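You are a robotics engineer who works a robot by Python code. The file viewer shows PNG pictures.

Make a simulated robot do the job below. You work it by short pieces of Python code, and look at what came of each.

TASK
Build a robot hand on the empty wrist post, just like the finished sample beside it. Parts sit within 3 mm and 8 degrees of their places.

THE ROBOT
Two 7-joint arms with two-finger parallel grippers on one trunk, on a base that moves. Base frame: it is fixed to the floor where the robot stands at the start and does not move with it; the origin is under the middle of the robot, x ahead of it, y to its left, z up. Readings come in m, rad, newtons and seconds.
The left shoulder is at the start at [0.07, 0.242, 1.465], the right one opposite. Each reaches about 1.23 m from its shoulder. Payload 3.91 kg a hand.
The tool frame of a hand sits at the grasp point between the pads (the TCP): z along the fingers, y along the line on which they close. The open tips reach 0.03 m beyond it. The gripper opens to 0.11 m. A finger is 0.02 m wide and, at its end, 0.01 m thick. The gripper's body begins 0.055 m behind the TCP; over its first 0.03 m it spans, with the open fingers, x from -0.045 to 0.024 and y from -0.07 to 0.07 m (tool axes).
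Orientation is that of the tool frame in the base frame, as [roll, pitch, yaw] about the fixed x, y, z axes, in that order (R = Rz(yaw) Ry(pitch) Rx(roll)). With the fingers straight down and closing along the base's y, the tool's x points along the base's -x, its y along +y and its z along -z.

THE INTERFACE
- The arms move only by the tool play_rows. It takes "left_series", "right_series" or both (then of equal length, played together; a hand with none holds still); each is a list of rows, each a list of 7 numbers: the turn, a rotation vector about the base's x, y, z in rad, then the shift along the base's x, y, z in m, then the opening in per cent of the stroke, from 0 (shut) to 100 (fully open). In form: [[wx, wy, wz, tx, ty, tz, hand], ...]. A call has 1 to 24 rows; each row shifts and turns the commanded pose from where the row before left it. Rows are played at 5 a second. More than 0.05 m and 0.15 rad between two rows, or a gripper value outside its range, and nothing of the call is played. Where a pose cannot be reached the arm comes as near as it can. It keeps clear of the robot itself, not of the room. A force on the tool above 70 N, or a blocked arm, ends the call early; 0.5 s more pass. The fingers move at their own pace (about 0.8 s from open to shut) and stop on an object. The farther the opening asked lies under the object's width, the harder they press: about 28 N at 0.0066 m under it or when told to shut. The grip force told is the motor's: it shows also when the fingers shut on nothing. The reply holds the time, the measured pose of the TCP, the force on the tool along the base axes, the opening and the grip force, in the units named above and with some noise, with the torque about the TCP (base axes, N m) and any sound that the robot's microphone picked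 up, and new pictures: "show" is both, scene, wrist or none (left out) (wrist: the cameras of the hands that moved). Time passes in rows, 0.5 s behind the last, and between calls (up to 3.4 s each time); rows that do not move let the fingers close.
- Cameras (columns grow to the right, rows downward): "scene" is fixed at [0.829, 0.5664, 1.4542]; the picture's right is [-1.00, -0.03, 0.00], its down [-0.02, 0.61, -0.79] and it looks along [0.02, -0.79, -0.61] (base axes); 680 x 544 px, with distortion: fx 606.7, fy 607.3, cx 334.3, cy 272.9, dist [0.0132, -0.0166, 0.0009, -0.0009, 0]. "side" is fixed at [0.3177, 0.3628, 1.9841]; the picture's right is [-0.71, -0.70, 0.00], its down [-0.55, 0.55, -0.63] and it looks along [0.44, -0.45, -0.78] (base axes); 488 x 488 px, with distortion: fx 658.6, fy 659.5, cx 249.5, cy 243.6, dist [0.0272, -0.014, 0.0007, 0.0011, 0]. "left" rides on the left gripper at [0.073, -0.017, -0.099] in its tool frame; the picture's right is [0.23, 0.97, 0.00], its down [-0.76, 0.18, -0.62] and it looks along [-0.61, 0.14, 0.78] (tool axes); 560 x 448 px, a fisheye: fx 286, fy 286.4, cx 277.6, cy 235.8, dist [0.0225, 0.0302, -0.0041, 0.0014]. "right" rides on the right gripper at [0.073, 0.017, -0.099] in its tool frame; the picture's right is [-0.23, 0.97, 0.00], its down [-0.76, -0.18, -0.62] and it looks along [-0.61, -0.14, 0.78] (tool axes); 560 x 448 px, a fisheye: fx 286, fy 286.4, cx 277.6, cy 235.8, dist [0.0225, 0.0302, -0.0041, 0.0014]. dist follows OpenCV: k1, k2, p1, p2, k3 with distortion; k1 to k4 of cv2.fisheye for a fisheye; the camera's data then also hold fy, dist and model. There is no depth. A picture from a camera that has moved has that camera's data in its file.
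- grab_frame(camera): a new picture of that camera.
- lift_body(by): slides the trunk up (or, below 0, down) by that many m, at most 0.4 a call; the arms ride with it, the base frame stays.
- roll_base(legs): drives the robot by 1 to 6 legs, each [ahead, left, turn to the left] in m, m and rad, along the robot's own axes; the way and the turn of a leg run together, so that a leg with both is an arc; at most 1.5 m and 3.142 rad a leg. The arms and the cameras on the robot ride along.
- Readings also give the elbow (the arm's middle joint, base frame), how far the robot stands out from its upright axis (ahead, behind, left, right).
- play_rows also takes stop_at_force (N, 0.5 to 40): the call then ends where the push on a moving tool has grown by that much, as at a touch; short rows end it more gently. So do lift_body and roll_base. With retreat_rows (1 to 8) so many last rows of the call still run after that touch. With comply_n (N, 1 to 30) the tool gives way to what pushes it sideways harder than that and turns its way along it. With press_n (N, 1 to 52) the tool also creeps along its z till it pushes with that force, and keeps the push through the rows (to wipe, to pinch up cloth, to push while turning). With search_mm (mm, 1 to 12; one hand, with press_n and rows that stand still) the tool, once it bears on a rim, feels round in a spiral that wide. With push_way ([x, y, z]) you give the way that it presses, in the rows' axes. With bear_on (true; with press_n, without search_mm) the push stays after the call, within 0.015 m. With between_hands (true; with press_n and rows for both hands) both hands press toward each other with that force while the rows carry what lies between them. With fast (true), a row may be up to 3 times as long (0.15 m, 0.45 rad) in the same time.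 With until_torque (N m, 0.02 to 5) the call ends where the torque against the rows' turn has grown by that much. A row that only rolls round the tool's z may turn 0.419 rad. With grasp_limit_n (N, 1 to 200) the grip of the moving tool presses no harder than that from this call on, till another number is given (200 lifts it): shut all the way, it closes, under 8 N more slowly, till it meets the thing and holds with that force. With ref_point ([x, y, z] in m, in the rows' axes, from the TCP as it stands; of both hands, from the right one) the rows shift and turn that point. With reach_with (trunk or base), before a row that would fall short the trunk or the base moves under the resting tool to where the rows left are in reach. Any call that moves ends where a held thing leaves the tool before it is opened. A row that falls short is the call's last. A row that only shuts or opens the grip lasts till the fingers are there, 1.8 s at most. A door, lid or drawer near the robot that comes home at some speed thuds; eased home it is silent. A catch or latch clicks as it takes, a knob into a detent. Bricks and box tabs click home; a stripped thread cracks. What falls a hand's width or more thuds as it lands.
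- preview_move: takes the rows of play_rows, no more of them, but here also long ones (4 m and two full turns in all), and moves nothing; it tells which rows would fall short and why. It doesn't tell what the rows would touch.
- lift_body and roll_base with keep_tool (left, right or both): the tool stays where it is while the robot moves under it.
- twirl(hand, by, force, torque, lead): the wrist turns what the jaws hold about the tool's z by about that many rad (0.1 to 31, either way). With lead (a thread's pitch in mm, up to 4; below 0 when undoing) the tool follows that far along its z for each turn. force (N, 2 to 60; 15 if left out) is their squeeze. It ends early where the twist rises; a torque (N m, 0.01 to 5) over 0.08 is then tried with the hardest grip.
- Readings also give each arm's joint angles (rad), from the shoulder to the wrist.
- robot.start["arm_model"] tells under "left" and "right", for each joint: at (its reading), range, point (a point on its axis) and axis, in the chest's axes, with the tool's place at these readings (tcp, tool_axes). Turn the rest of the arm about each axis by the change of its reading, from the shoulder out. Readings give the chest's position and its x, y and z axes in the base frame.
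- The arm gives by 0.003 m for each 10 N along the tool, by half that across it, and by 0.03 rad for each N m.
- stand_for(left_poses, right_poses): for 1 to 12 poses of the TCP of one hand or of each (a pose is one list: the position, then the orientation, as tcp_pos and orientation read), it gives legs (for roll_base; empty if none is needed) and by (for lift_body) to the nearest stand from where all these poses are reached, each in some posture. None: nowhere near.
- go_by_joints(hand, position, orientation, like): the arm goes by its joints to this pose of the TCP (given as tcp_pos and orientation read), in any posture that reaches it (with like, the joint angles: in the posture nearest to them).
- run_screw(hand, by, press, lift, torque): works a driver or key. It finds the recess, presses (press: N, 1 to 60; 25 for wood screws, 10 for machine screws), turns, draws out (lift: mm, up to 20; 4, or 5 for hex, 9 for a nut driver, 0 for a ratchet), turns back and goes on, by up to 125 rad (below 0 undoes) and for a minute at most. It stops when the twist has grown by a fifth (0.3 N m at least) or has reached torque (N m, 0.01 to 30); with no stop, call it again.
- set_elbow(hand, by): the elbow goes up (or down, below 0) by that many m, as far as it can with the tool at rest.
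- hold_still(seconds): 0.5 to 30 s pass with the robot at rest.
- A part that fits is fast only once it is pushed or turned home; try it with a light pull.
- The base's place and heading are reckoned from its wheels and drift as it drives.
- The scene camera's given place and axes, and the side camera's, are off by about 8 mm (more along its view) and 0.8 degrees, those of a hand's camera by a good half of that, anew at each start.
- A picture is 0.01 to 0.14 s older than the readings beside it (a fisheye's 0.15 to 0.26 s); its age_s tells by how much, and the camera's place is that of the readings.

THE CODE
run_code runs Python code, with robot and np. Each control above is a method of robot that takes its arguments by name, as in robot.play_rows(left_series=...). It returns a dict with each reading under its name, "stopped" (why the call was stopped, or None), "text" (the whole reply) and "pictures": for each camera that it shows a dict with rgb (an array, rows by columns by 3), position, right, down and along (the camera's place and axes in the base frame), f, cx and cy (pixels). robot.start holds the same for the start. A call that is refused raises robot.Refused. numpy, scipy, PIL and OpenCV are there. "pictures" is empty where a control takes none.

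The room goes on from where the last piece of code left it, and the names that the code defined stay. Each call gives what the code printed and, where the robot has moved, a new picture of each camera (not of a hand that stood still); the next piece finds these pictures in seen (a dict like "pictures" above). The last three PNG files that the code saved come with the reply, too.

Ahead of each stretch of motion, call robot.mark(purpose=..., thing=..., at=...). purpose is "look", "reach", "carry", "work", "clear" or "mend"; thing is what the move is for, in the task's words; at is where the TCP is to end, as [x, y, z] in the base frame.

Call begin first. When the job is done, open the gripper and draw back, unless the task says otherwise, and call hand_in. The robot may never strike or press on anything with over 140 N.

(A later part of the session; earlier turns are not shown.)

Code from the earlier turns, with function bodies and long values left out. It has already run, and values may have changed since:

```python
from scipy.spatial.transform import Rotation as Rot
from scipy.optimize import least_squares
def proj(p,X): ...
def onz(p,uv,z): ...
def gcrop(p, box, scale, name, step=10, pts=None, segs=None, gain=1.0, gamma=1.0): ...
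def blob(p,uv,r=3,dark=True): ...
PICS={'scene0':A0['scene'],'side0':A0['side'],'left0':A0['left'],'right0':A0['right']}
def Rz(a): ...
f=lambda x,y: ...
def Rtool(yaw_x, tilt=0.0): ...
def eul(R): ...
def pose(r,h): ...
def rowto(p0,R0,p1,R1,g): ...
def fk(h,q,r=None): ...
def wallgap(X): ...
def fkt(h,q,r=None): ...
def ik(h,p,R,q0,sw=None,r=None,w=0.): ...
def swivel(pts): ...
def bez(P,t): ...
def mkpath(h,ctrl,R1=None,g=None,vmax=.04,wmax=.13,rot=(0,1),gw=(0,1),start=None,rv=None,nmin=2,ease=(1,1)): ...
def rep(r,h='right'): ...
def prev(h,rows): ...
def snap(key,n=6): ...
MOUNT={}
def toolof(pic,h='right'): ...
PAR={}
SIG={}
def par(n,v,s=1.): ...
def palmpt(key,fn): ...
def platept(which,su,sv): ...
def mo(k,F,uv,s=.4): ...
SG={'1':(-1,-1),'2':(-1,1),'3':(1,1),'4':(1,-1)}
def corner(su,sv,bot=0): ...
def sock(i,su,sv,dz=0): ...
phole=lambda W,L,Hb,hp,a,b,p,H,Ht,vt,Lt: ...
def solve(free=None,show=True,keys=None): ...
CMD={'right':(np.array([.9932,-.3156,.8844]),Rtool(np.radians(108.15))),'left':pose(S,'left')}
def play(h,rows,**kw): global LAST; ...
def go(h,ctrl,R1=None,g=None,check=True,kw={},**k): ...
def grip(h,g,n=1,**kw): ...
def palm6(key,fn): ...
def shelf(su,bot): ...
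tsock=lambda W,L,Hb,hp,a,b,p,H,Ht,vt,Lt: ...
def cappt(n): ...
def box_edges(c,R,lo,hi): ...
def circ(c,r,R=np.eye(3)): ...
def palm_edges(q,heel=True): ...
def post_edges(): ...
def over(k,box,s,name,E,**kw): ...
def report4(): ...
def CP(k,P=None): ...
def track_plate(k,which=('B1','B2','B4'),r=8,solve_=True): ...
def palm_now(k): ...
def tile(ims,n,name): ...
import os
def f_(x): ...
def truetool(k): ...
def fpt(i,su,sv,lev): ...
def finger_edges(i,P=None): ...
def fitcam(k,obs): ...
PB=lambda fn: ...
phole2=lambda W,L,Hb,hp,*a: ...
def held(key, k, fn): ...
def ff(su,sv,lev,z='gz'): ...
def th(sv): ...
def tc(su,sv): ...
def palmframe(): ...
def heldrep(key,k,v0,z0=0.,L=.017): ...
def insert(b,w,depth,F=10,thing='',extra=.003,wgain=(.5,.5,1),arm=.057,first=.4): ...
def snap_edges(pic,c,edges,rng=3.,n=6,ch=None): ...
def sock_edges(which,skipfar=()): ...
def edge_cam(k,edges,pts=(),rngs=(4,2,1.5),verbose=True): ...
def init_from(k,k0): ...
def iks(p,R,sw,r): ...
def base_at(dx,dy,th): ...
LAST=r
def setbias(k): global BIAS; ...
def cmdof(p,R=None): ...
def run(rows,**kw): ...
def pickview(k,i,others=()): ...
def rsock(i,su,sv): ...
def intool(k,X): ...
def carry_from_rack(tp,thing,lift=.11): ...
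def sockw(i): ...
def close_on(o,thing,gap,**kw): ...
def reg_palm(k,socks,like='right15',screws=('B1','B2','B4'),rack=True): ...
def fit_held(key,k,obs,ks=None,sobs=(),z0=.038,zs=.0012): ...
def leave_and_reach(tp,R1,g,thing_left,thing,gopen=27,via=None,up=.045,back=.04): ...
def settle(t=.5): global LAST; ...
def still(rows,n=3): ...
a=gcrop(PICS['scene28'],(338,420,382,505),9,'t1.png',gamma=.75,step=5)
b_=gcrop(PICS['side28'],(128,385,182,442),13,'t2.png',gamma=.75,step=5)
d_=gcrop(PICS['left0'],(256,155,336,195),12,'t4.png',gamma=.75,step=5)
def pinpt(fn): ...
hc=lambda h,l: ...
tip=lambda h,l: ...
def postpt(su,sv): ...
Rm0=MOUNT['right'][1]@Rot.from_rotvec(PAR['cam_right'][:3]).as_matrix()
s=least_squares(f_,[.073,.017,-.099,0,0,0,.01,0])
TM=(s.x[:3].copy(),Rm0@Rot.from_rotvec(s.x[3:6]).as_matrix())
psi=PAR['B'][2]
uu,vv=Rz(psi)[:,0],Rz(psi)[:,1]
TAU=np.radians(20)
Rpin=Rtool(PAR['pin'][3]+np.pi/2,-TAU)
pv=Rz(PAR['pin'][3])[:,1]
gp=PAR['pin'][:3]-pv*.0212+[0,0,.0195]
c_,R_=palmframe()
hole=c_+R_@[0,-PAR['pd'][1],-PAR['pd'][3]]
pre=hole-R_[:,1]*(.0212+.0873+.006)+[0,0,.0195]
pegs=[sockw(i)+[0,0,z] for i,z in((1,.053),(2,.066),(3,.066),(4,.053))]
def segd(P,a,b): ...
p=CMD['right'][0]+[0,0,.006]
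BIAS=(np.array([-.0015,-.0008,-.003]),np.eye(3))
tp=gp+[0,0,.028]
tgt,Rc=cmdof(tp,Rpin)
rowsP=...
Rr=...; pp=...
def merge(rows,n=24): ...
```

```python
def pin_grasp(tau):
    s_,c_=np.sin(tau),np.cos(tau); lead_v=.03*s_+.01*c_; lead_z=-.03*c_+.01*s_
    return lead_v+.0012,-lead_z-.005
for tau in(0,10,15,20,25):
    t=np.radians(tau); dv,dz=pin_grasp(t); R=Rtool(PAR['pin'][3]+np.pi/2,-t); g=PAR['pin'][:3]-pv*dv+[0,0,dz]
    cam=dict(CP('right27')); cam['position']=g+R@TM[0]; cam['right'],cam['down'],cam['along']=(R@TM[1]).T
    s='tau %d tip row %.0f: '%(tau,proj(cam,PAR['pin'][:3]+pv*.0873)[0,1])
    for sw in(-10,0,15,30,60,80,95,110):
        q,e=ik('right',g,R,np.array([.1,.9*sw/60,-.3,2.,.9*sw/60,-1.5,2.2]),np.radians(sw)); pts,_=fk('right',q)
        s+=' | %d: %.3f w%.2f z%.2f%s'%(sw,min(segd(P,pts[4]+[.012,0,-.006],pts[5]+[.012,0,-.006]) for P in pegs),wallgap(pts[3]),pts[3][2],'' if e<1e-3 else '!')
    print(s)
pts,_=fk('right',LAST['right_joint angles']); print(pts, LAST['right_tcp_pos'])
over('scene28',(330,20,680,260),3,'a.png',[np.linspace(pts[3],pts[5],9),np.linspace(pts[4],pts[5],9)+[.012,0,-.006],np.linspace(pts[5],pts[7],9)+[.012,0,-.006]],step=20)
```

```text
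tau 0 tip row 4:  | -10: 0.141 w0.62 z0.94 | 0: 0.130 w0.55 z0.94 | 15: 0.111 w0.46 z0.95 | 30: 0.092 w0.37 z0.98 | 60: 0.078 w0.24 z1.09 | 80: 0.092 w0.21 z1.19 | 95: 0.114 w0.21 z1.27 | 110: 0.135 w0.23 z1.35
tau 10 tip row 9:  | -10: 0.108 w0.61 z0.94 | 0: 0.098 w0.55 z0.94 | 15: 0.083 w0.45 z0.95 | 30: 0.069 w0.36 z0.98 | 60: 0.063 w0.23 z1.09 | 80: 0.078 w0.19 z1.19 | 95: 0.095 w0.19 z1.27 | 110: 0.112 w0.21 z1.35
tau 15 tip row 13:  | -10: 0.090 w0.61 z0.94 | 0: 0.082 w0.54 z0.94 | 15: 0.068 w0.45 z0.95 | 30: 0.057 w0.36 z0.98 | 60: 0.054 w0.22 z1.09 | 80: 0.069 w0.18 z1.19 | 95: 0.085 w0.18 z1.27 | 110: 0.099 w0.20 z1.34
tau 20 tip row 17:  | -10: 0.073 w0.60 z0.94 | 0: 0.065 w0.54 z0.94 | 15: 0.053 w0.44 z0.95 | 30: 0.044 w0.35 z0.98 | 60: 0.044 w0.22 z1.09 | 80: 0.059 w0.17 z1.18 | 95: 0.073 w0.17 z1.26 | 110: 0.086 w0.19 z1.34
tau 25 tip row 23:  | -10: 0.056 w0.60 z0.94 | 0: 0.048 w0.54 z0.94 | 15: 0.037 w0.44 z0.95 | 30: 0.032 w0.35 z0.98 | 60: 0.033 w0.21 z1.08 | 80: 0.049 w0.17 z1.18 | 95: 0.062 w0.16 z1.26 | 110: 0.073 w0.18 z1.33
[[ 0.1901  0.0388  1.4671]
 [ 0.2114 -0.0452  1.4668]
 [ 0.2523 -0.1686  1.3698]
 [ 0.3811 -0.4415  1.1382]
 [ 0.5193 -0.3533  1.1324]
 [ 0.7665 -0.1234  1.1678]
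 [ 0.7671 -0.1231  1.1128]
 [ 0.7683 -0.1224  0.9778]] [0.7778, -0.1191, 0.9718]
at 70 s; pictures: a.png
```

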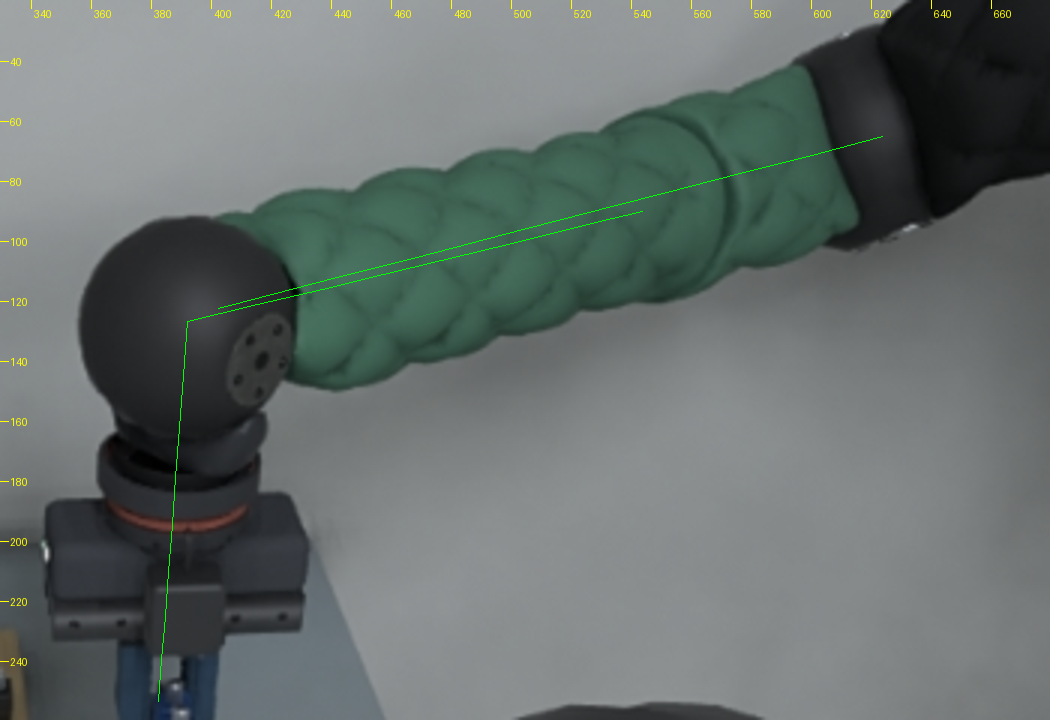

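```python
TAU=np.radians(10); Rpin=Rtool(PAR['pin'][3]+np.pi/2,-TAU); DV,DZ=pin_grasp(TAU); gp=PAR['pin'][:3]-pv*DV+[0,0,DZ]; print(gp,DV,DZ)
p=CMD['right'][0]
robot.mark(purpose='clear',thing='second grey finger',at=(p+[0,-.008,.055]).tolist())
play('right',[[0,0,0,0,0,0,27],[0,0,0,0,-.001,.008,27],[0,0,0,0,-.004,.024,27],[0,0,0,.001,-.003,.026,27]])
p=CMD['right'][0]; tp=gp+[0,0,.026]; tgt,Rc=cmdof(tp,Rpin)
rowsP=mkpath('right',[p+[.02,0,.025],np.array([.86,-.03,1.06]),tgt+[.005,.01,.12],tgt+[0,0,.06],tgt],Rc,22,start=CMD['right'],rv=-np.pi,rot=(0,1),wmax=.148,gw=(.3,.8),ease=(0,1))
Rr=CMD['right'][1];pp=p.copy();cl=[]
for w in rowsP:
    Rr=Rot.from_rotvec(w[:3]).as_matrix()@Rr;pp=pp+w[3:6]; G=np.array([pp+Rr@g_ for g_ in [(x,y,z) for x in(-.01,.01) for y in(-.03,0,.03) for z in(.03,0,-.03)]+[(x,y,-.055) for x in(-.045,0,.024) for y in(-.06,-.03,0,.03,.06)]+[(.1,y,z) for y in(0,.035) for z in(-.07,-.11)]])
    cl.append(min(segd(g_,P,P-[0,0,.13]) for g_ in G for P in pegs+[sockw(4)+vv*.035-[0,0,.03]]))
print(len(rowsP),np.round(cl,3)); assert min(cl)>.018 and len(rowsP)<=24
robot.mark(purpose='reach',thing='pin',at=tp.tolist())
run(rowsP); settle(); print('swivel',np.degrees(swivel(fk('right',LAST['right_joint angles'])[0])))
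snap('right29');snap('scene29');snap('side29'); init_from('right29','right15')
def pin_edges():
    o=PAR['pin'][:3];R=Rz(PAR['pin'][3]); h,l=PAR['pinL']; A=R@np.array([[1,0,0],[0,0,1],[0,1,0.]])
    return circ(o,.005,A)+circ(o-R[:,1]*h,.005,A)+[np.linspace(o,o+R[:,1]*l,8)]+circ(o+R[:,1]*l,.0015,A)
gcrop(PICS['right29'],(205,0,325,200),6,'a.png',gamma=.7,step=10); over('right29',(205,0,325,200),5,'b.png',pin_edges(),gamma=.7)
```

```text
[0.8158 0.074  0.858 ] 0.01625752286012999 0.022807750813696934
right t 71.3 stopped None tcp [ 0.7766 -0.1256  1.0295] xaz -84.11 z [-0.0008  0.0019 -1.    ] F [0.6, 0.6, -0.3] M [0.03, -0.04, 0.0] gap 0.0295 gf 0.1
   q [0.115, 0.979, -0.253, 2.035, 0.99, -1.728, -0.899] elbow [0.3933, -0.4518, 1.1648] wallgap 0.118 chest [0.0975, 0.178, 1.4669]
   + right joints allow a turn about the tool's z of : [4.189, -2.269]
   cmd-meas [ 2.2 -1.5  0.3]
23 [0.023 0.017 0.018 0.02  0.025 0.037 0.047 0.053 0.059 0.058 0.061 0.067 0.075 0.078 0.076 0.074 0.066 0.059 0.058 0.06  0.056 0.05  0.049]
Traceback (most recent call last):
  File "code62", line 12, in <module>
    print(len(rowsP),np.round(cl,3)); assert min(cl)>.018 and len(rowsP)<=24
                                             ^^^^^^^^^^^^^^^^^^^^^^^^^^^^^^^
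AssertionError
at 71 s; pictures: scene, right, side
```

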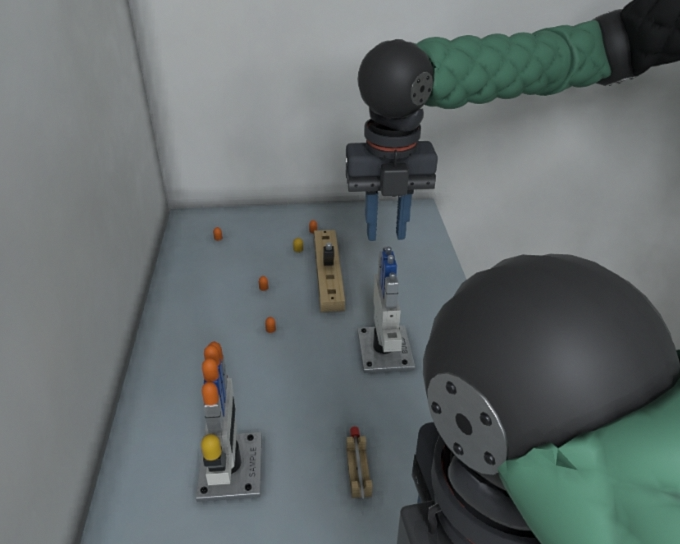

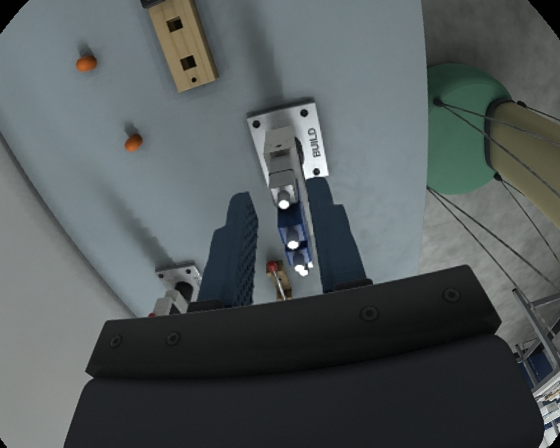

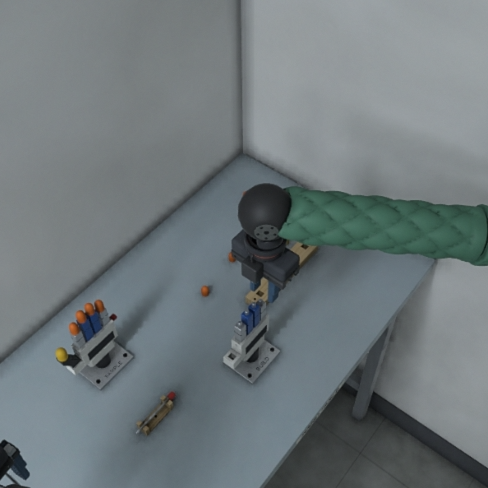

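```python
p=CMD['right'][0]
rowsP=mkpath('right',[p+[.05,-.012,.025],np.array([.86,-.03,1.06]),tgt+[.005,.01,.12],tgt+[0,0,.06],tgt],Rc,22,start=CMD['right'],rv=-np.pi,rot=(0,1),wmax=.148,gw=(.3,.8),ease=(0,1))
GPTS=[(x,y,z) for x in(-.01,.01) for y in(-.03,0,.03) for z in(.03,0,-.03)]+[(x,y,-.055) for x in(-.045,0,.024) for y in(-.06,-.03,0,.03,.06)]+[(.1,y,z) for y in(0,.035) for z in(-.07,-.11)]
def clearance(rows,extra=(),obst=None):
    Rr=CMD['right'][1];pp=CMD['right'][0]+BIAS[0];cl=[]
    for w in rows:
        Rr=Rot.from_rotvec(w[:3]).as_matrix()@Rr;pp=pp+w[3:6]; G=[pp+Rr@g_ for g_ in GPTS+list(extra)]
        cl.append(min(segd(g_,P,P-[0,0,.13]) for g_ in G for P in (obst or pegs+[sockw(4)+vv*.035-[0,0,.03]])))
    return np.round(cl,3)
cl=clearance(rowsP); print(len(rowsP),cl); assert min(cl)>.018 and len(rowsP)<=24
robot.mark(purpose='reach',thing='pin',at=tp.tolist())
run(rowsP); settle(); print('swivel',np.degrees(swivel(fk('right',LAST['right_joint angles'])[0])))
snap('right29');snap('scene29');snap('side29'); init_from('right29','right15')
def pin_edges():
    o=PAR['pin'][:3];R=Rz(PAR['pin'][3]); h,l=PAR['pinL']; A=R@np.array([[1,0,0],[0,0,1],[0,1,0.]])
    return circ(o,.005,A)+circ(o-R[:,1]*h,.005,A)+[np.linspace(o,o+R[:,1]*l,8)]+circ(o+R[:,1]*l,.0015,A)
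gcrop(PICS['right29'],(205,0,325,200),6,'a.png',gamma=.7,step=10); over('right29',(205,0,325,200),5,'b.png',pin_edges(),gamma=.7)
```

```text
23 [0.024 0.014 0.019 0.02  0.025 0.036 0.045 0.056 0.06  0.06  0.06  0.065 0.072 0.075 0.073 0.072 0.064 0.058 0.056 0.058 0.053 0.048 0.046]
Traceback (most recent call last):
  File "code63", line 11, in <module>
    cl=clearance(rowsP); print(len(rowsP),cl); assert min(cl)>.018 and len(rowsP)<=24
                                                      ^^^^^^^^^^^^^^^^^^^^^^^^^^^^^^^
AssertionError
at 71 s; pictures: none, as the robot has not moved
```

```python
rowsP=mkpath('right',[p+[.025,-.012,.045],np.array([.865,-.03,1.06]),tgt+[.005,.01,.12],tgt+[0,0,.06],tgt],Rc,22,start=CMD['right'],rv=-np.pi,rot=(0,1),wmax=.148,gw=(.3,.8),ease=(0,1))
cl=clearance(rowsP); print(len(rowsP),cl); assert min(cl)>.015 and len(rowsP)<=24
robot.mark(purpose='reach',thing='pin',at=tp.tolist())
run(rowsP); settle(); print('swivel',np.degrees(swivel(fk('right',LAST['right_joint angles'])[0])))
snap('right29');snap('scene29');snap('side29'); init_from('right29','right15')
def pin_edges():
    o=PAR['pin'][:3];R=Rz(PAR['pin'][3]); h,l=PAR['pinL']; A=R@np.array([[1,0,0],[0,0,1],[0,1,0.]])
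    return circ(o,.005,A)+circ(o-R[:,1]*h,.005,A)+[np.linspace(o,o+R[:,1]*l,8)]+circ(o+R[:,1]*l,.0015,A)
gcrop(PICS['right29'],(205,0,325,200),6,'a.png',gamma=.7,step=10); over('right29',(205,0,325,200),5,'b.png',pin_edges(),gamma=.7)
```

```text
23 [0.026 0.021 0.025 0.025 0.027 0.037 0.046 0.054 0.058 0.057 0.059 0.064 0.072 0.076 0.074 0.072 0.064 0.058 0.056 0.058 0.053 0.048 0.046]
23 rows: every row is in reach
right t 76.2 stopped None tcp [0.8159 0.0748 0.8862] xaz 95.91 z [-0.0231  0.1786 -0.9837] F [0.2, 0.4, 0.8] M [0.01, 0.03, 0.0] gap 0.0242 gf 0.0
   q [0.23, 0.534, -0.386, 1.768, 0.738, -1.658, 2.175] elbow [0.4146, -0.2583, 1.0169] wallgap 0.308 chest [0.0983, 0.1797, 1.4668]
   + right joints allow a turn about the tool's z of : [1.396, -5.585]
   cmd-meas [ 1.356  -0.0189  0.7861]
right t 76.7 stopped None tcp [0.8158 0.0749 0.8863] xaz 96.09 z [-0.0246  0.1784 -0.9836] F [-0.2, 0.5, -0.6] M [-0.03, -0.03, 0.04] gap 0.0242 gf 0.1
   q [0.23, 0.534, -0.386, 1.77, 0.738, -1.658, 2.173] elbow [0.4146, -0.2583, 1.0169] wallgap 0.308 chest [0.0984, 0.1797, 1.4667]
   + left_mean force : [-0.01, 0.05, 0.07]
   + right_mean force : [-0.03, -0.01, -0.04]
swivel 40.244722866010704
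at 77 s; pictures: scene, right, side, a.png, b.png
```

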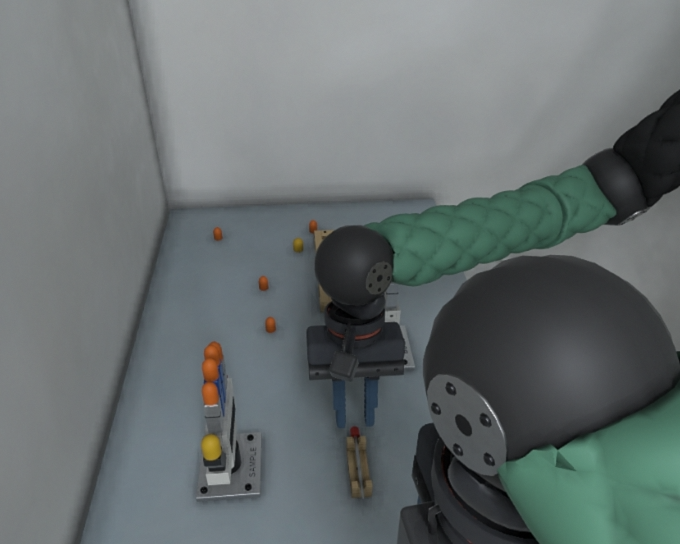

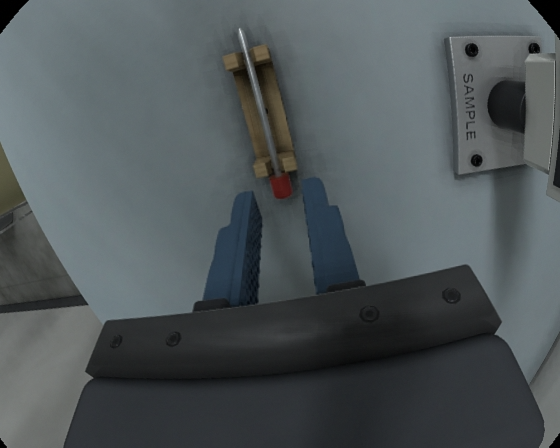

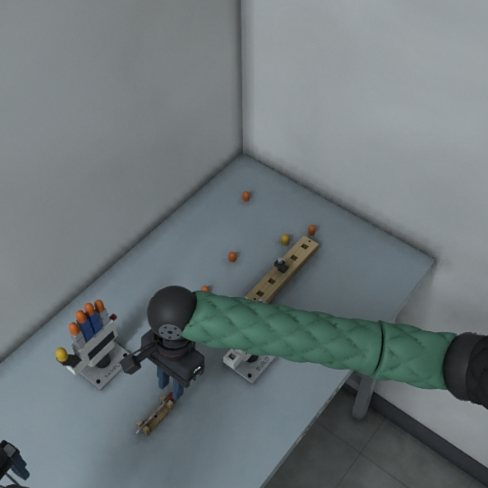

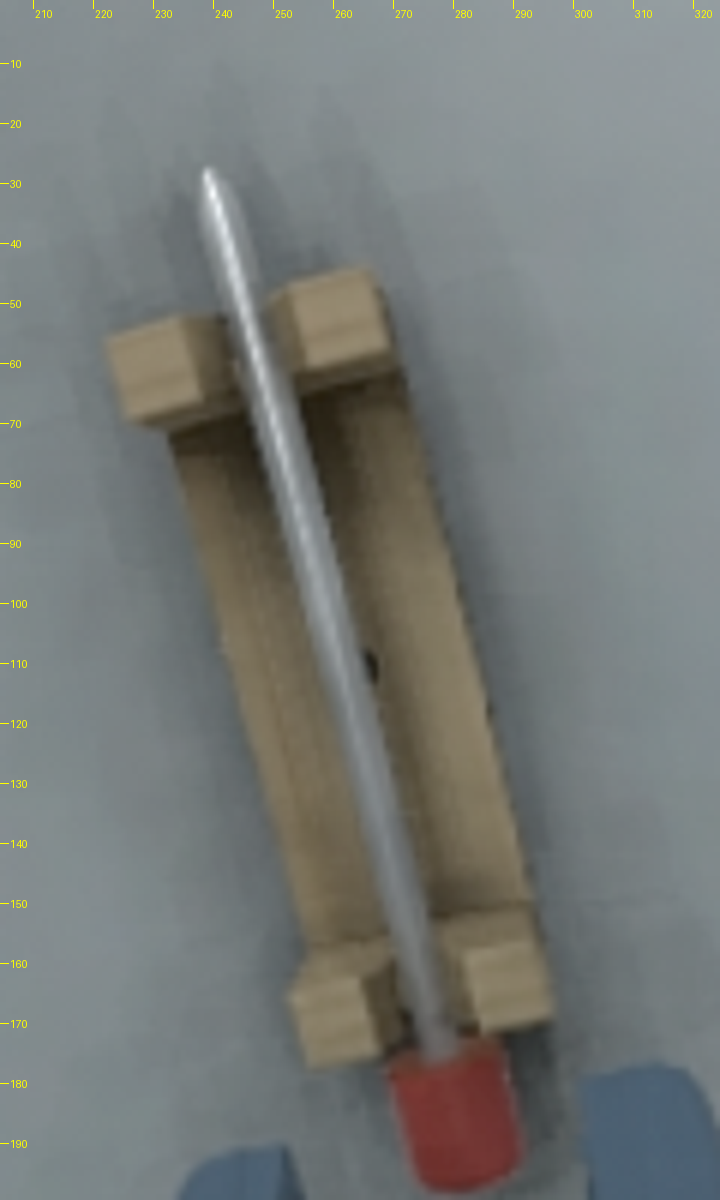

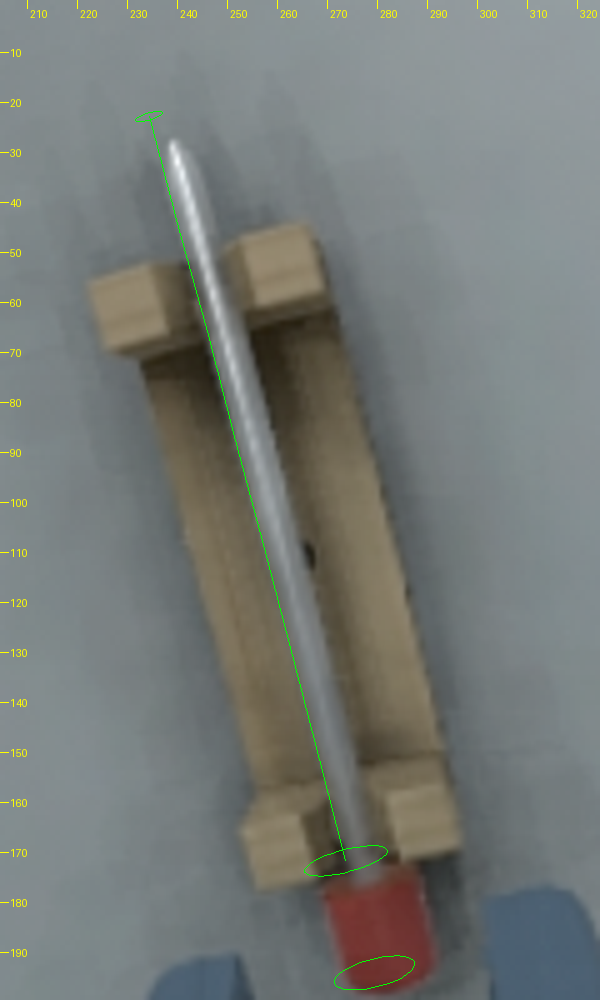

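```python
k='right29'; SIG['e_'+k]=(np.zeros(6),np.array([.003]*3+[.003]*3))
for (su,sv),uv in {(-1,1):(229.8,61),(1,1):(260.8,52.7),(-1,-1):(260,170.3),(1,-1):(289,163.7)}.items(): mo(k,postpt(su,sv),uv,.5)
for n,uv in dict(S2=(471,50),S1=(476,160)).items(): mo(k,platept('Sm',*SG[n[1]]),blob(PICS[k],blob(PICS[k],uv,9),9),.5)
mo(k,pinpt(tip),(239,27.3),.5); mo(k,pinpt(lambda h,l:0),(278.5,175),.6); mo(k,pinpt(lambda h,l:-h),(283,194.9),.6)
solve(show=['pin','pinL','post','PS','e_right29','zt','palmB','Sm'])
pt,Rt=truetool(k); setbias(k); pv=Rz(PAR['pin'][3])[:,1]
print('head face in tool',intool(k,PAR['pin'][:3])*1000,'pin dir in tool',Rt.T@pv)
Rpin=Rtool(PAR['pin'][3]+np.pi/2,-TAU); gp=PAR['pin'][:3]-pv*DV+[0,0,DZ]; print(gp,gp-pt,Rot.from_matrix(Rpin@Rt.T).as_rotvec())
pts,_=fk('right',LAST['right_joint angles']); dz=(gp-pt)[2]; print('forearm',min(segd(P,pts[4]+[.01,.003,-.006+dz*.5],pts[5]+[.01,.003,-.006+dz]) for P in pegs))
over('right29',(205,0,325,200),5,'b.png',pin_edges(),gamma=.7); gcrop(PICS[k],(430,25,560,205),6,'a.png',gamma=.7)
```

```text
cost 192.0 n 1258
  zt [0.8164] +- [2.5]
  Sm [0.9718 0.1268] +- [0.9 1. ]
  PS [0.8097 0.1274 0.822 ] +- [0.8 0.9 2.2]
  palmB [ 0.773  -0.0871  0.9314  0.0016  0.      0.1031] +- [0.5 0.6 2.  3.6 3.2 2.4]
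  pin [0.8144 0.0895 0.8347 0.1091] +- [0.8 0.9 2.1 3.5]
  pinL [0.0134 0.0873] +- [0.5 0.5]
  post [0.0084 0.0319 0.8378] +- [0.1 0.2 2.1]
  e_right29 [-0.0005 -0.0016 -0.0003 -0.002  -0.0014 -0.0016] +- [2.9 2.7 2.  1.1 1.1 0.9]
   left0 rms 0.26 max 0.90;   left11 rms 0.32 max 0.90;   left14 rms 0.27 max 0.67;   left4 rms 0.46 max 1.26;   right0 rms 0.28 max 0.91;   right1 rms 0.49 max 1.25;   right11 rms 0.31 max 1.44;   right15 rms 0.32 max 1.15;   right16 rms 0.36 max 0.88;   right18 rms 0.17 max 0.59;   right19 rms 0.07 max 0.15;   right2 rms 0.46 max 1.25;   right20 rms 0.32 max 0.83;   right22 rms 0.10 max 0.16;   right23 rms 0.22 max 0.62;   right24 rms 0.14 max 0.23;   right25 rms 0.19 max 0.44;   right27 rms 0.30 max 1.22;   right29 rms 0.31 max 0.89;   right3 rms 0.31 max 0.63;   right4 rms 0.35 max 1.44;   right5 rms 0.40 max 1.01;   right7 rms 0.36 max 1.05;   right8 rms 0.87 max 2.14;   right9 rms 0.33 max 0.95;   scene0 rms 0.22 max 0.63;   scene1 rms 0.33 max 0.98;   scene11 rms 0.28 max 0.61;   scene18 rms 0.34 max 0.53;   scene4 rms 0.25 max 0.50;   side0 rms 0.16 max 0.49;   side1 rms 0.34 max 1.01;   side15 rms 0.21 max 0.55;
bias mm [-0.9303  1.4611 -2.842 ] mrad [ 3.7098  7.9872 -5.1933]
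head face in tool [ 4.4165 -0.2004 51.0012] pin dir in tool [ 0.984  -0.0066  0.1782]
[0.8162 0.0734 0.8576] [-0.0002 -0.0029 -0.0266] [-0.0037 -0.008   0.0066]
forearm 0.06282316406882414
at 77 s; pictures: b.png, a.png
```

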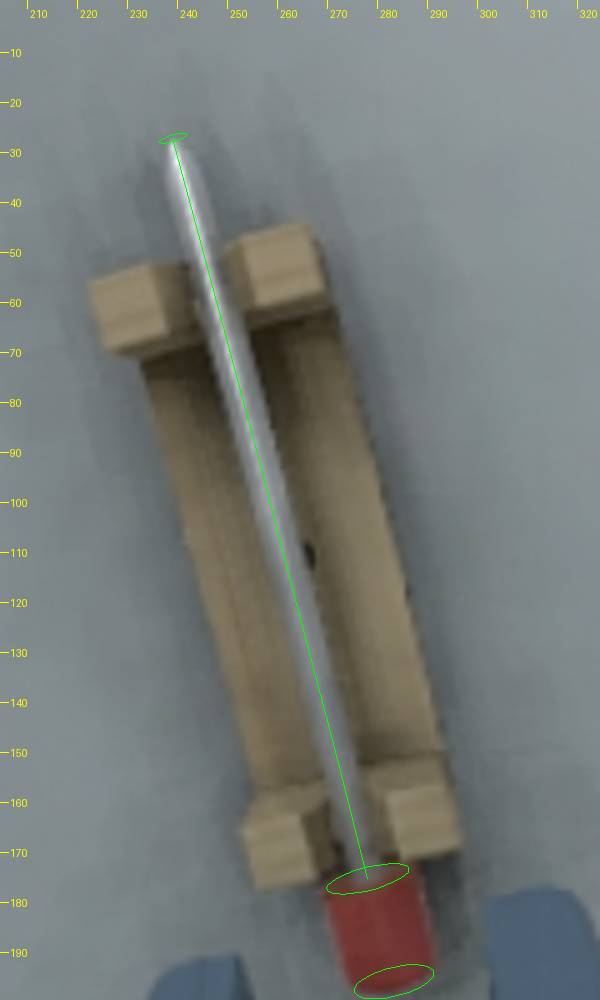

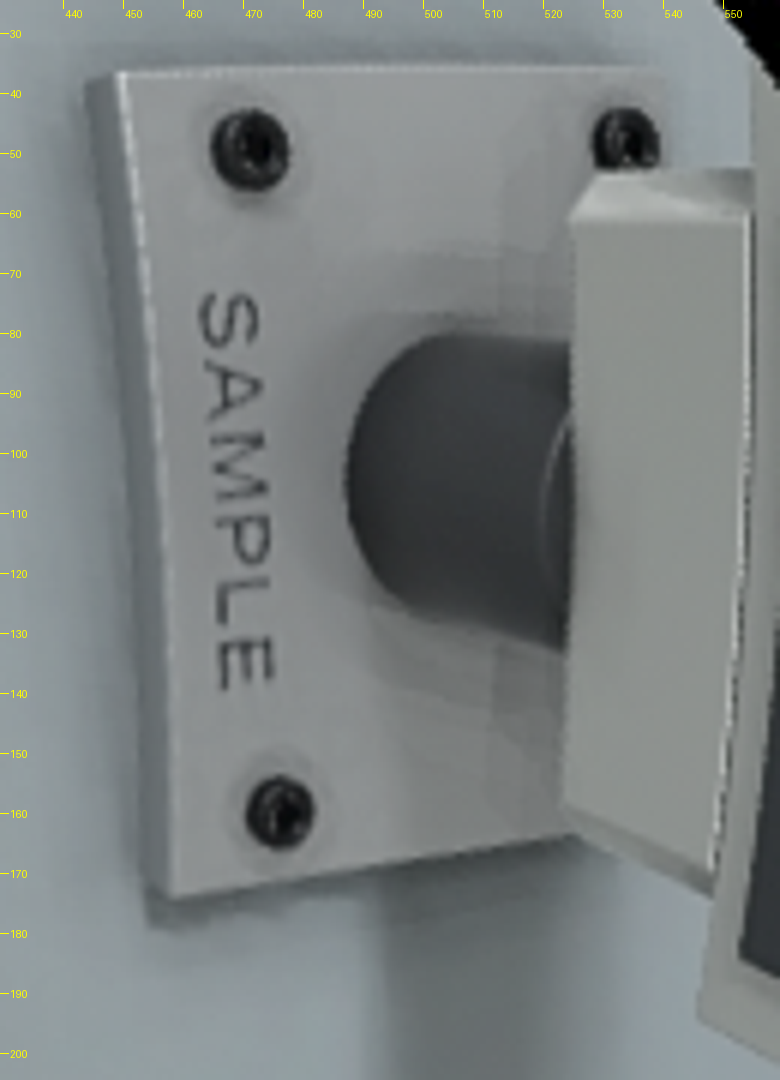

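```python
tgt,Rc=cmdof(gp+[0,0,-.0005],Rpin); p=CMD['right'][0]
robot.mark(purpose='reach',thing='pin',at=gp.tolist())
run(still(mkpath('right',[tgt+[0,0,.018],tgt],Rc,18,start=CMD['right'],vmax=.012,nmin=3,rot=(0,.6))))
snap('right30'); k='right30'; init_from(k,'right29'); SIG['e_'+k]=(PAR['e_right29'].copy(),np.array([.002]*3+[.002]*3))
gcrop(PICS[k],(205,0,325,220),5,'a.png',gamma=.7,step=10); gcrop(PICS[k],(245,150,315,220),12,'b.png',gamma=.7,step=5)
gcrop(PICS[k],(205,0,285,70),12,'c.png',gamma=.7,step=5)
print(proj(CP(k),np.array([platept('Sm',-1,1)(PAR),platept('Sm',-1,-1)(PAR)])))
```

```text
7 rows: every row is in reach
right t 79.0 stopped None tcp [0.8161 0.0719 0.8584] xaz 96.72 z [-0.0191  0.1671 -0.9858] F [0.3, 0.3, 0.2] M [0.05, 0.0, -0.02] gap 0.0205 gf 0.0
   q [0.218, 0.529, -0.398, 1.73, 0.716, -1.614, 2.143] elbow [0.4104, -0.2544, 1.0103] wallgap 0.313 chest [0.0983, 0.1796, 1.4667]
   + left_mean force : [-0.06, -0.11, -0.14]
   + right_mean force : [0.09, 0.16, -0.1]
   + right joints allow a turn about the tool's z of : [1.396, -5.585]
   cmd-meas [0.9812 0.0204 1.4976]
[[498.821   44.4967]
 [498.9091 169.8345]]
at 79 s; pictures: scene, right, side, a.png, b.png, c.png
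```

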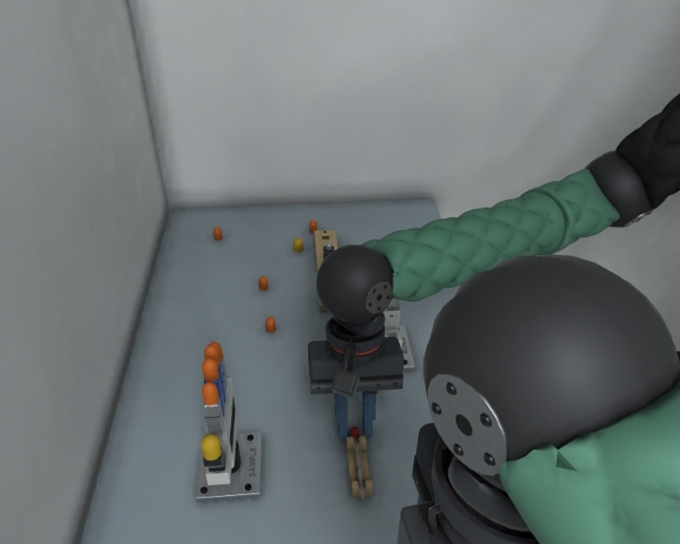

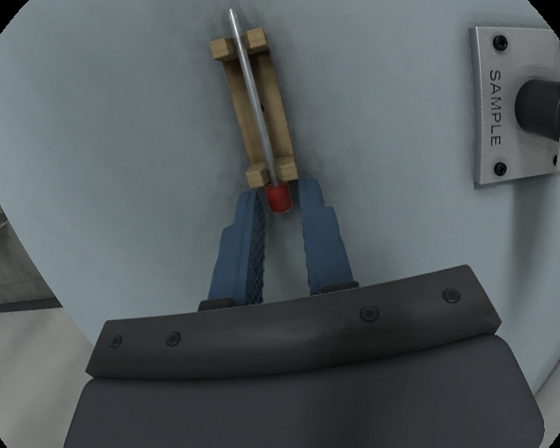

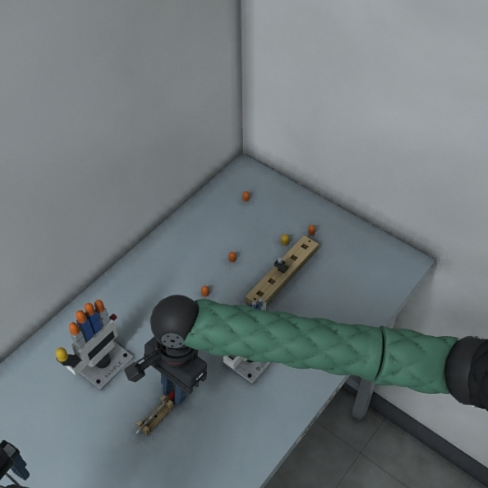

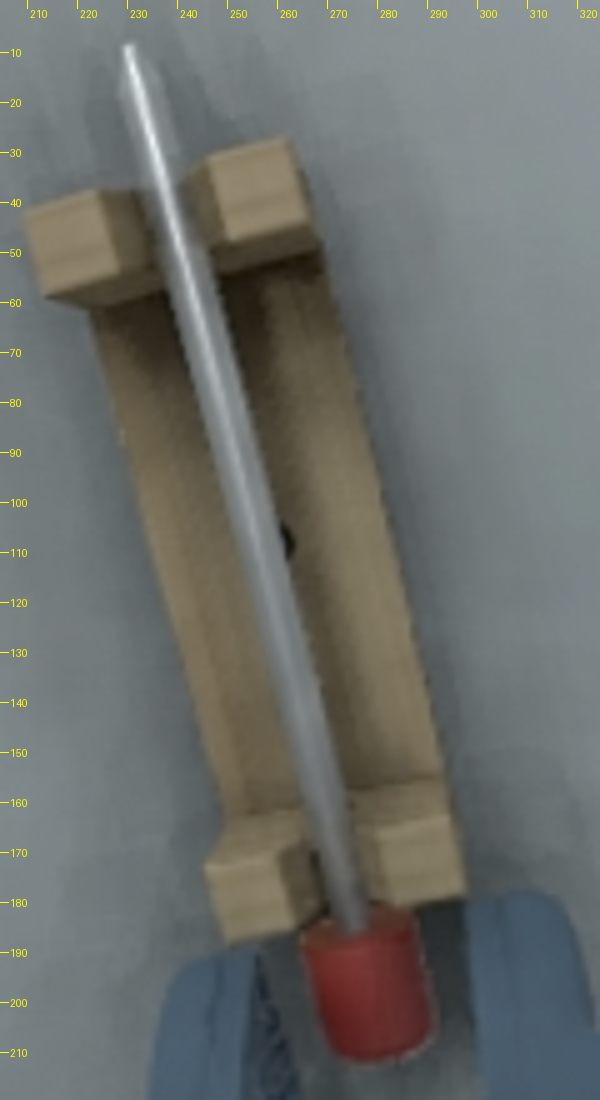

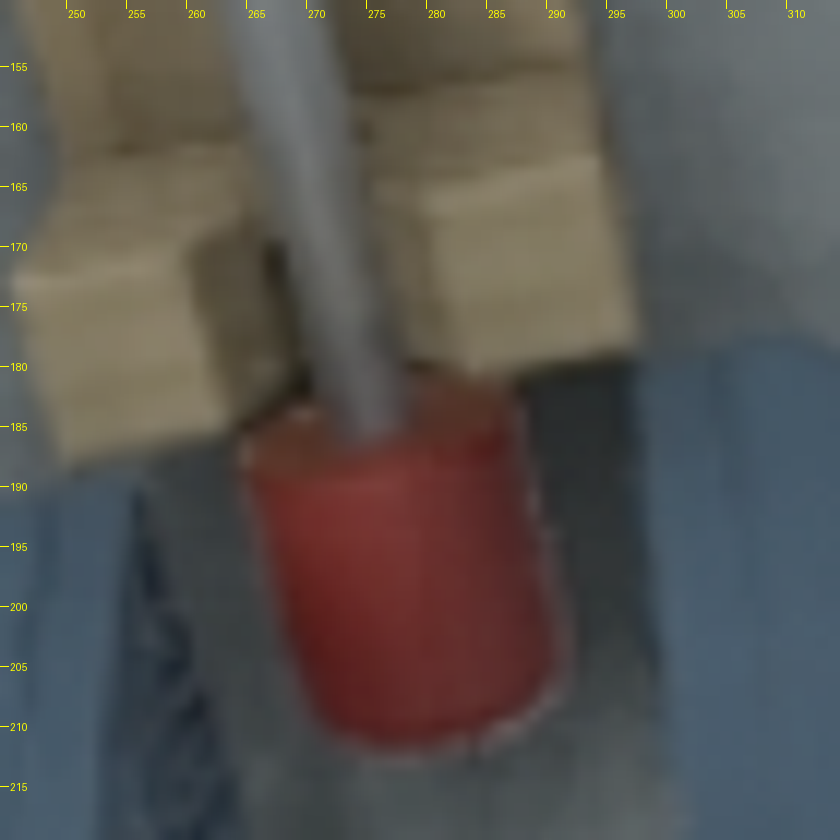

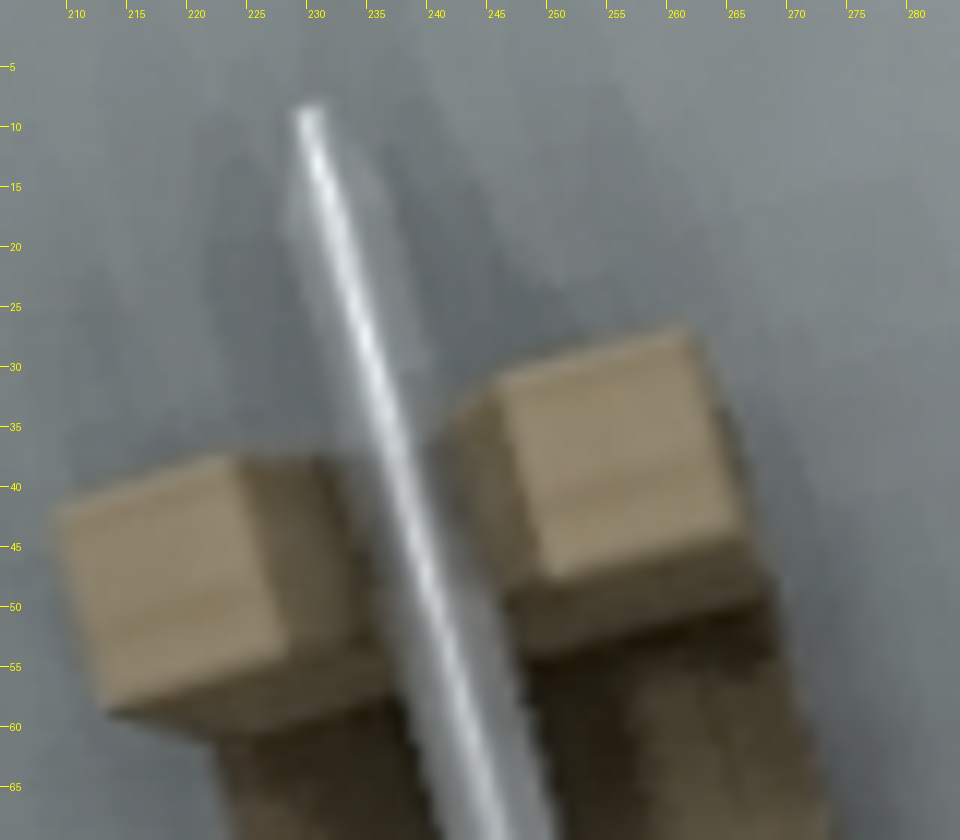

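```python
k='right30'
for (su,sv),uv in {(-1,1):(218.5,48),(1,1):(256,37.2),(-1,-1):(254.6,179.2),(1,-1):(288.6,171.7)}.items(): mo(k,postpt(su,sv),uv,.5)
for n,uv in dict(S2=(500,43),S1=(500,169)).items(): mo(k,platept('Sm',*SG[n[1]]),blob(PICS[k],blob(PICS[k],uv,10),10),.6)
mo(k,pinpt(tip),(230.3,8.2),.5); mo(k,pinpt(lambda h,l:0),(275.8,185.2),.5); mo(k,pinpt(lambda h,l:-h),(280.4,207.6),.7)
solve(free=['pin','pinL','post','PS','e_right29','e_right30','e_left14'],show=['pin','pinL','post','e_right29','e_right30'],keys=['right29','right30','left0','left14','scene0','side15','right15','right0'])
pt,Rt=truetool(k); setbias(k); pv=Rz(PAR['pin'][3])[:,1]
o=intool(k,PAR['pin'][:3]); print('head face in tool',o*1000,'pin dir in tool',Rt.T@pv)
lead=pt+Rt@[.0098,0,.03]; print('pad corner behind head face mm',(PAR['pin'][:3]-lead)@pv*1000,'below axis',(PAR['pin'][2]-lead[2])*1000,'behind posts',((np.r_[PAR['PS'][:2],0]-lead)@pv-.036)*1000)
```

```text
cost 33.3 n 268
  pin [0.8144 0.0894 0.8346 0.1085] +- [0.2 0.2 0.4 2.4]
  pinL [0.0129 0.0874] +- [0.4 0.3]
  post [0.0085 0.0319 0.8378] +- [0.1 0.1 0.4]
  e_right29 [-0.0005 -0.0013 -0.0002 -0.002  -0.0014 -0.0014] +- [2.8 2.5 1.8 0.5 0.5 0.5]
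  e_right30 [-0.0007 -0.0021 -0.0004 -0.0023 -0.0007 -0.0012] +- [1.9 1.8 1.4 0.3 0.3 0.4]
   right29 rms 0.25 max 0.46;   right30 rms 0.30 max 0.98;   left0 rms 0.27 max 0.90;   left14 rms 0.30 max 0.73;   scene0 rms 0.22 max 0.73;   side15 rms 0.21 max 0.53;   right15 rms 0.32 max 1.15;   right0 rms 0.28 max 0.91;
bias mm [-1.1206  1.3324 -2.6144] mrad [-1.4723  9.7238 -1.4909]
head face in tool [12.1328  0.2955 25.0656] pin dir in tool [0.9856 0.0044 0.1688]
pad corner behind head face mm 1.4678622434702049 below axis 5.256655790753406 behind posts 3.759406095966887
at 79 s; pictures: none, as the robot has not moved
```

```python
robot.mark(purpose='reach',thing='pin',at=gp.tolist())
r=play('right',[[0,0,0,0,0,0,0],[0,0,0,0,0,0,0]]); snap('right31')
gcrop(PICS['right31'],(205,0,325,220),5,'a.png',gamma=.7,step=10)
def shaft_line(pic,rows=range(14,176,12),x0=lambda y:230.3+(y-8.2)*.257):
    g=pic['rgb'].astype(float).mean(2); out=[]
    for y in rows:
        c=int(round(x0(y))); w=g[y-1:y+2,c-7:c+8].mean(0); W=np.clip(w-np.percentile(w,75),0,None); out.append(c-7+(W*np.arange(15)).sum()/W.sum())
    return np.round(out,1)
print(shaft_line(PICS['right30'])); print(shaft_line(PICS['right31']))
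```

```text
right t 79.7 stopped None tcp [0.816  0.0726 0.8602] xaz 96.72 z [-0.0105  0.1711 -0.9852] F [0.8, -0.3, 0.5] M [0.0, 0.02, 0.02] gap 0.0103 gf 28.1
   q [0.216, 0.529, -0.398, 1.735, 0.71, -1.609, 2.143] elbow [0.4079, -0.2593, 1.0128] wallgap 0.308 chest [0.0984, 0.1796, 1.4667]
   + left_mean force : [0.18, 0.09, 0.14]
   + right_mean force : [-0.17, -0.06, -0.01]
   + right joints allow a turn about the tool's z of : [1.396, -5.585]
   cmd-meas [ 1.0812 -0.6796 -0.3024]
[231.3 234.5 237.6 240.8 244.  247.1 250.3 253.3 256.5 259.6 262.8 265.8 268.5 271.8]
[229.2 232.5 235.7 238.9 242.2 245.4 248.7 251.8 254.8 258.3 261.3 264.3 267.3 270.8]
at 80 s; pictures: scene, right, side, a.png
```

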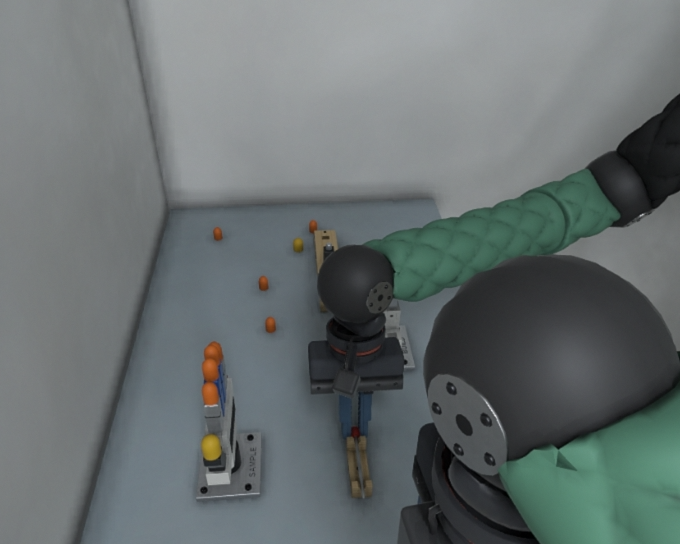

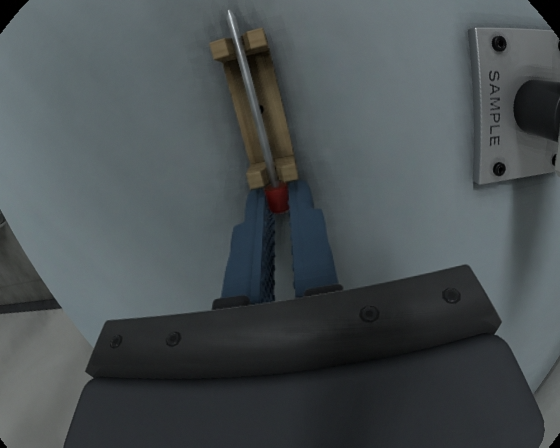

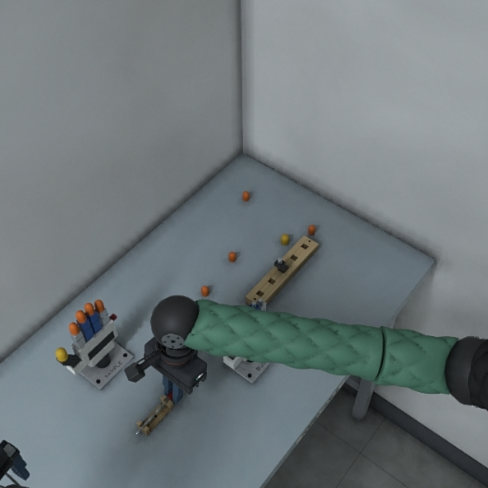

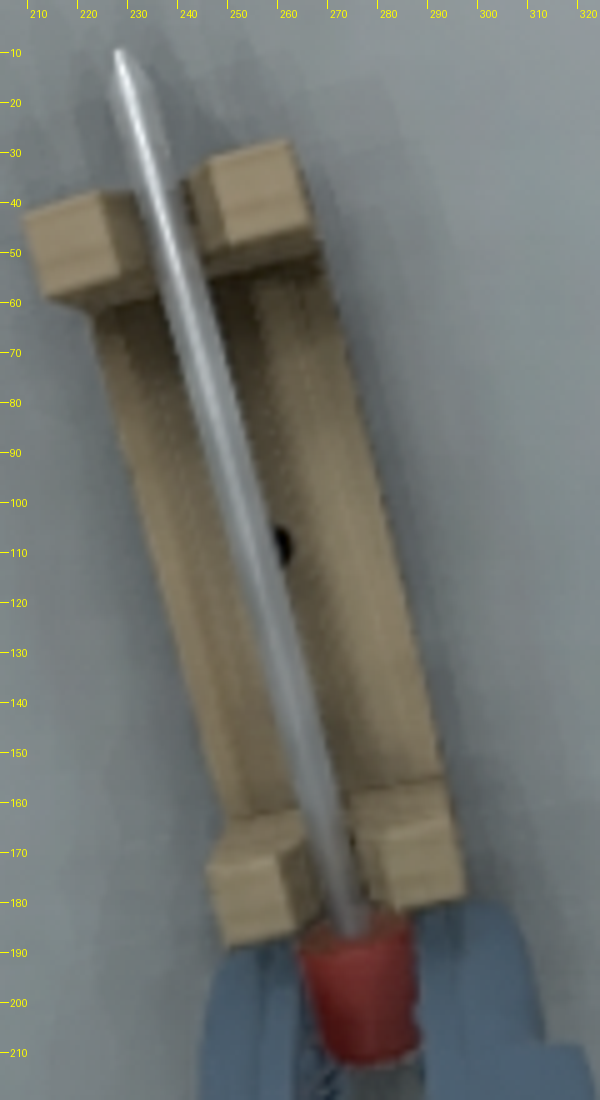

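```python
k='right31'; init_from(k,'right30'); SIG['e_'+k]=(PAR['e_right30'].copy(),np.array([.003]*3+[.002]*3))
obs=[(postpt(*s_),uv,.4) for s_,uv in {(-1,1):(218.5,48.3),(1,1):(256.1,37.6),(-1,-1):(254.7,179.5),(1,-1):(288.7,172)}.items()]
obs+=[(platept('Sm',*SG[n[1]]),blob(PICS[k],blob(PICS[k],uv,10),10),.6) for n,uv in dict(S2=(499,43),S1=(499,169)).items()]
fitcam(k,obs); c=CP(k); zp=PAR['pin'][2]
PT_=intool(k,onz(c,(228.3,9),zp+.0002)); PH_=intool(k,onz(c,(275.2,185.5),zp)); print('tip in tool',PT_*1000,'head face',PH_*1000,'len',np.linalg.norm(PT_-PH_))
pdir=(PT_-PH_)/np.linalg.norm(PT_-PH_)
c_,R_=palmframe(); hole=c_+R_@[0,-PAR['pd'][1],-PAR['pd'][3]]; ax=R_[:,1]
def Rfor(ax):
    R0=Rtool(np.arctan2(ax[1],ax[0]),-TAU); d=R0@pdir; return Rot.from_rotvec(np.cross(d,ax)).as_matrix()@R0
Ri=Rfor(ax); tp=hole-ax*.007-Ri@PT_; print(tp)
BIAS=(np.array([-.0015,.0005,-.0025]),Rot.from_rotvec([0,.005,-.0015]).as_matrix())
tgt,Rc=cmdof(tp,Ri); p=CMD['right'][0]
rows=[[0,0,0,0,0,.006,0],[0,0,0,0,0,.016,0]]+mkpath('right',[p+[.005,0,.13],p+[.035,-.03,.14],np.array([.86,-.15,.985]),np.array([.85,-.29,.965]),tgt+[.015,-.03,.005],tgt],Rc,0,start=(p+[0,0,.022],CMD['right'][1]),vmax=.035,ease=(0,1))
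print(np.round(p+np.cumsum(np.array(rows)[:,3:6],0),3).tolist())
cl=clearance(rows,extra=[PT_,(PT_+PH_)/2],obst=pegs+[sockw(4)+vv*.03-[0,0,.03],np.r_[hole[:2],.9315]+vv*.008]); print(cl)
```

```text
cost 1.0 n 22
  e_right31 [-0.0013 -0.0025 -0.0006 -0.0034  0.0003 -0.0004] +- [2.8 2.2 1.6 0.3 0.4 0.3]
   right31 rms 0.12 max 0.28;
tip in tool [97.958  -0.2039 39.3579] head face [12.0327  0.0442 24.936 ] len 0.08712756333602324
[ 0.7886 -0.2384  0.9447]
[[0.817, 0.072, 0.866], [0.817, 0.072, 0.882], [0.82, 0.07, 0.915], [0.826, 0.059, 0.945], [0.833, 0.035, 0.966], [0.839, 0.004, 0.976], [0.842, -0.028, 0.98], [0.845, -0.061, 0.982], [0.846, -0.094, 0.981], [0.845, -0.127, 0.979], [0.843, -0.16, 0.976], [0.84, -0.192, 0.972], [0.832, -0.224, 0.966], [0.817, -0.251, 0.957], [0.796, -0.248, 0.949], [0.79, -0.239, 0.947]]
[0.041 0.047 0.068 0.057 0.042 0.033 0.031 0.038 0.039 0.037 0.046 0.054 0.044 0.04  0.026 0.015]
at 80 s; pictures: none, as the robot has not moved
```

```python
robot.mark(purpose='carry',thing='pin',at=tp.tolist())
run(still(rows)); print('swivel',np.degrees(swivel(fk('right',LAST['right_joint angles'])[0])))
snap('right32',10);snap('scene32');snap('side32'); k='right32'; init_from(k,'right30')
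print(shaft_line(PICS[k]))
gcrop(PICS[k],(190,0,290,70),11,'a.png',gamma=.7,step=5)
over(k,(150,0,420,230),4,'b.png',palm_edges(PAR['palmB']),gamma=.7)
```

```text
19 rows: every row is in reach
right t 83.8 stopped None tcp [ 0.7896 -0.239   0.9461] xaz 95.63 z [-0.0132  0.1707 -0.9852] F [-0.6, 0.1, -0.5] M [-0.03, 0.03, 0.0] gap 0.0108 gf 27.7
   q [-0.113, 0.866, 0.056, 1.822, 1.031, -1.6, 1.885] elbow [0.3154, -0.4381, 1.1178] wallgap 0.140 chest [0.097, 0.1783, 1.4687]
   + left_mean force : [-0.04, 0.02, -0.13]
   + right_mean force : [-0.03, 0.0, -0.05]
   + right joints allow a turn about the tool's z of : [1.571, -5.061]
   cmd-meas [0.4544 0.0612 1.0965]
swivel 59.478110828866946
[225.8 229.3 231.6 242.6 239.2 243.  245.5 248.  251.  254.9 257.7 260.2 262.7 266.3]
at 84 s; pictures: scene, right, side, a.png, b.png
```

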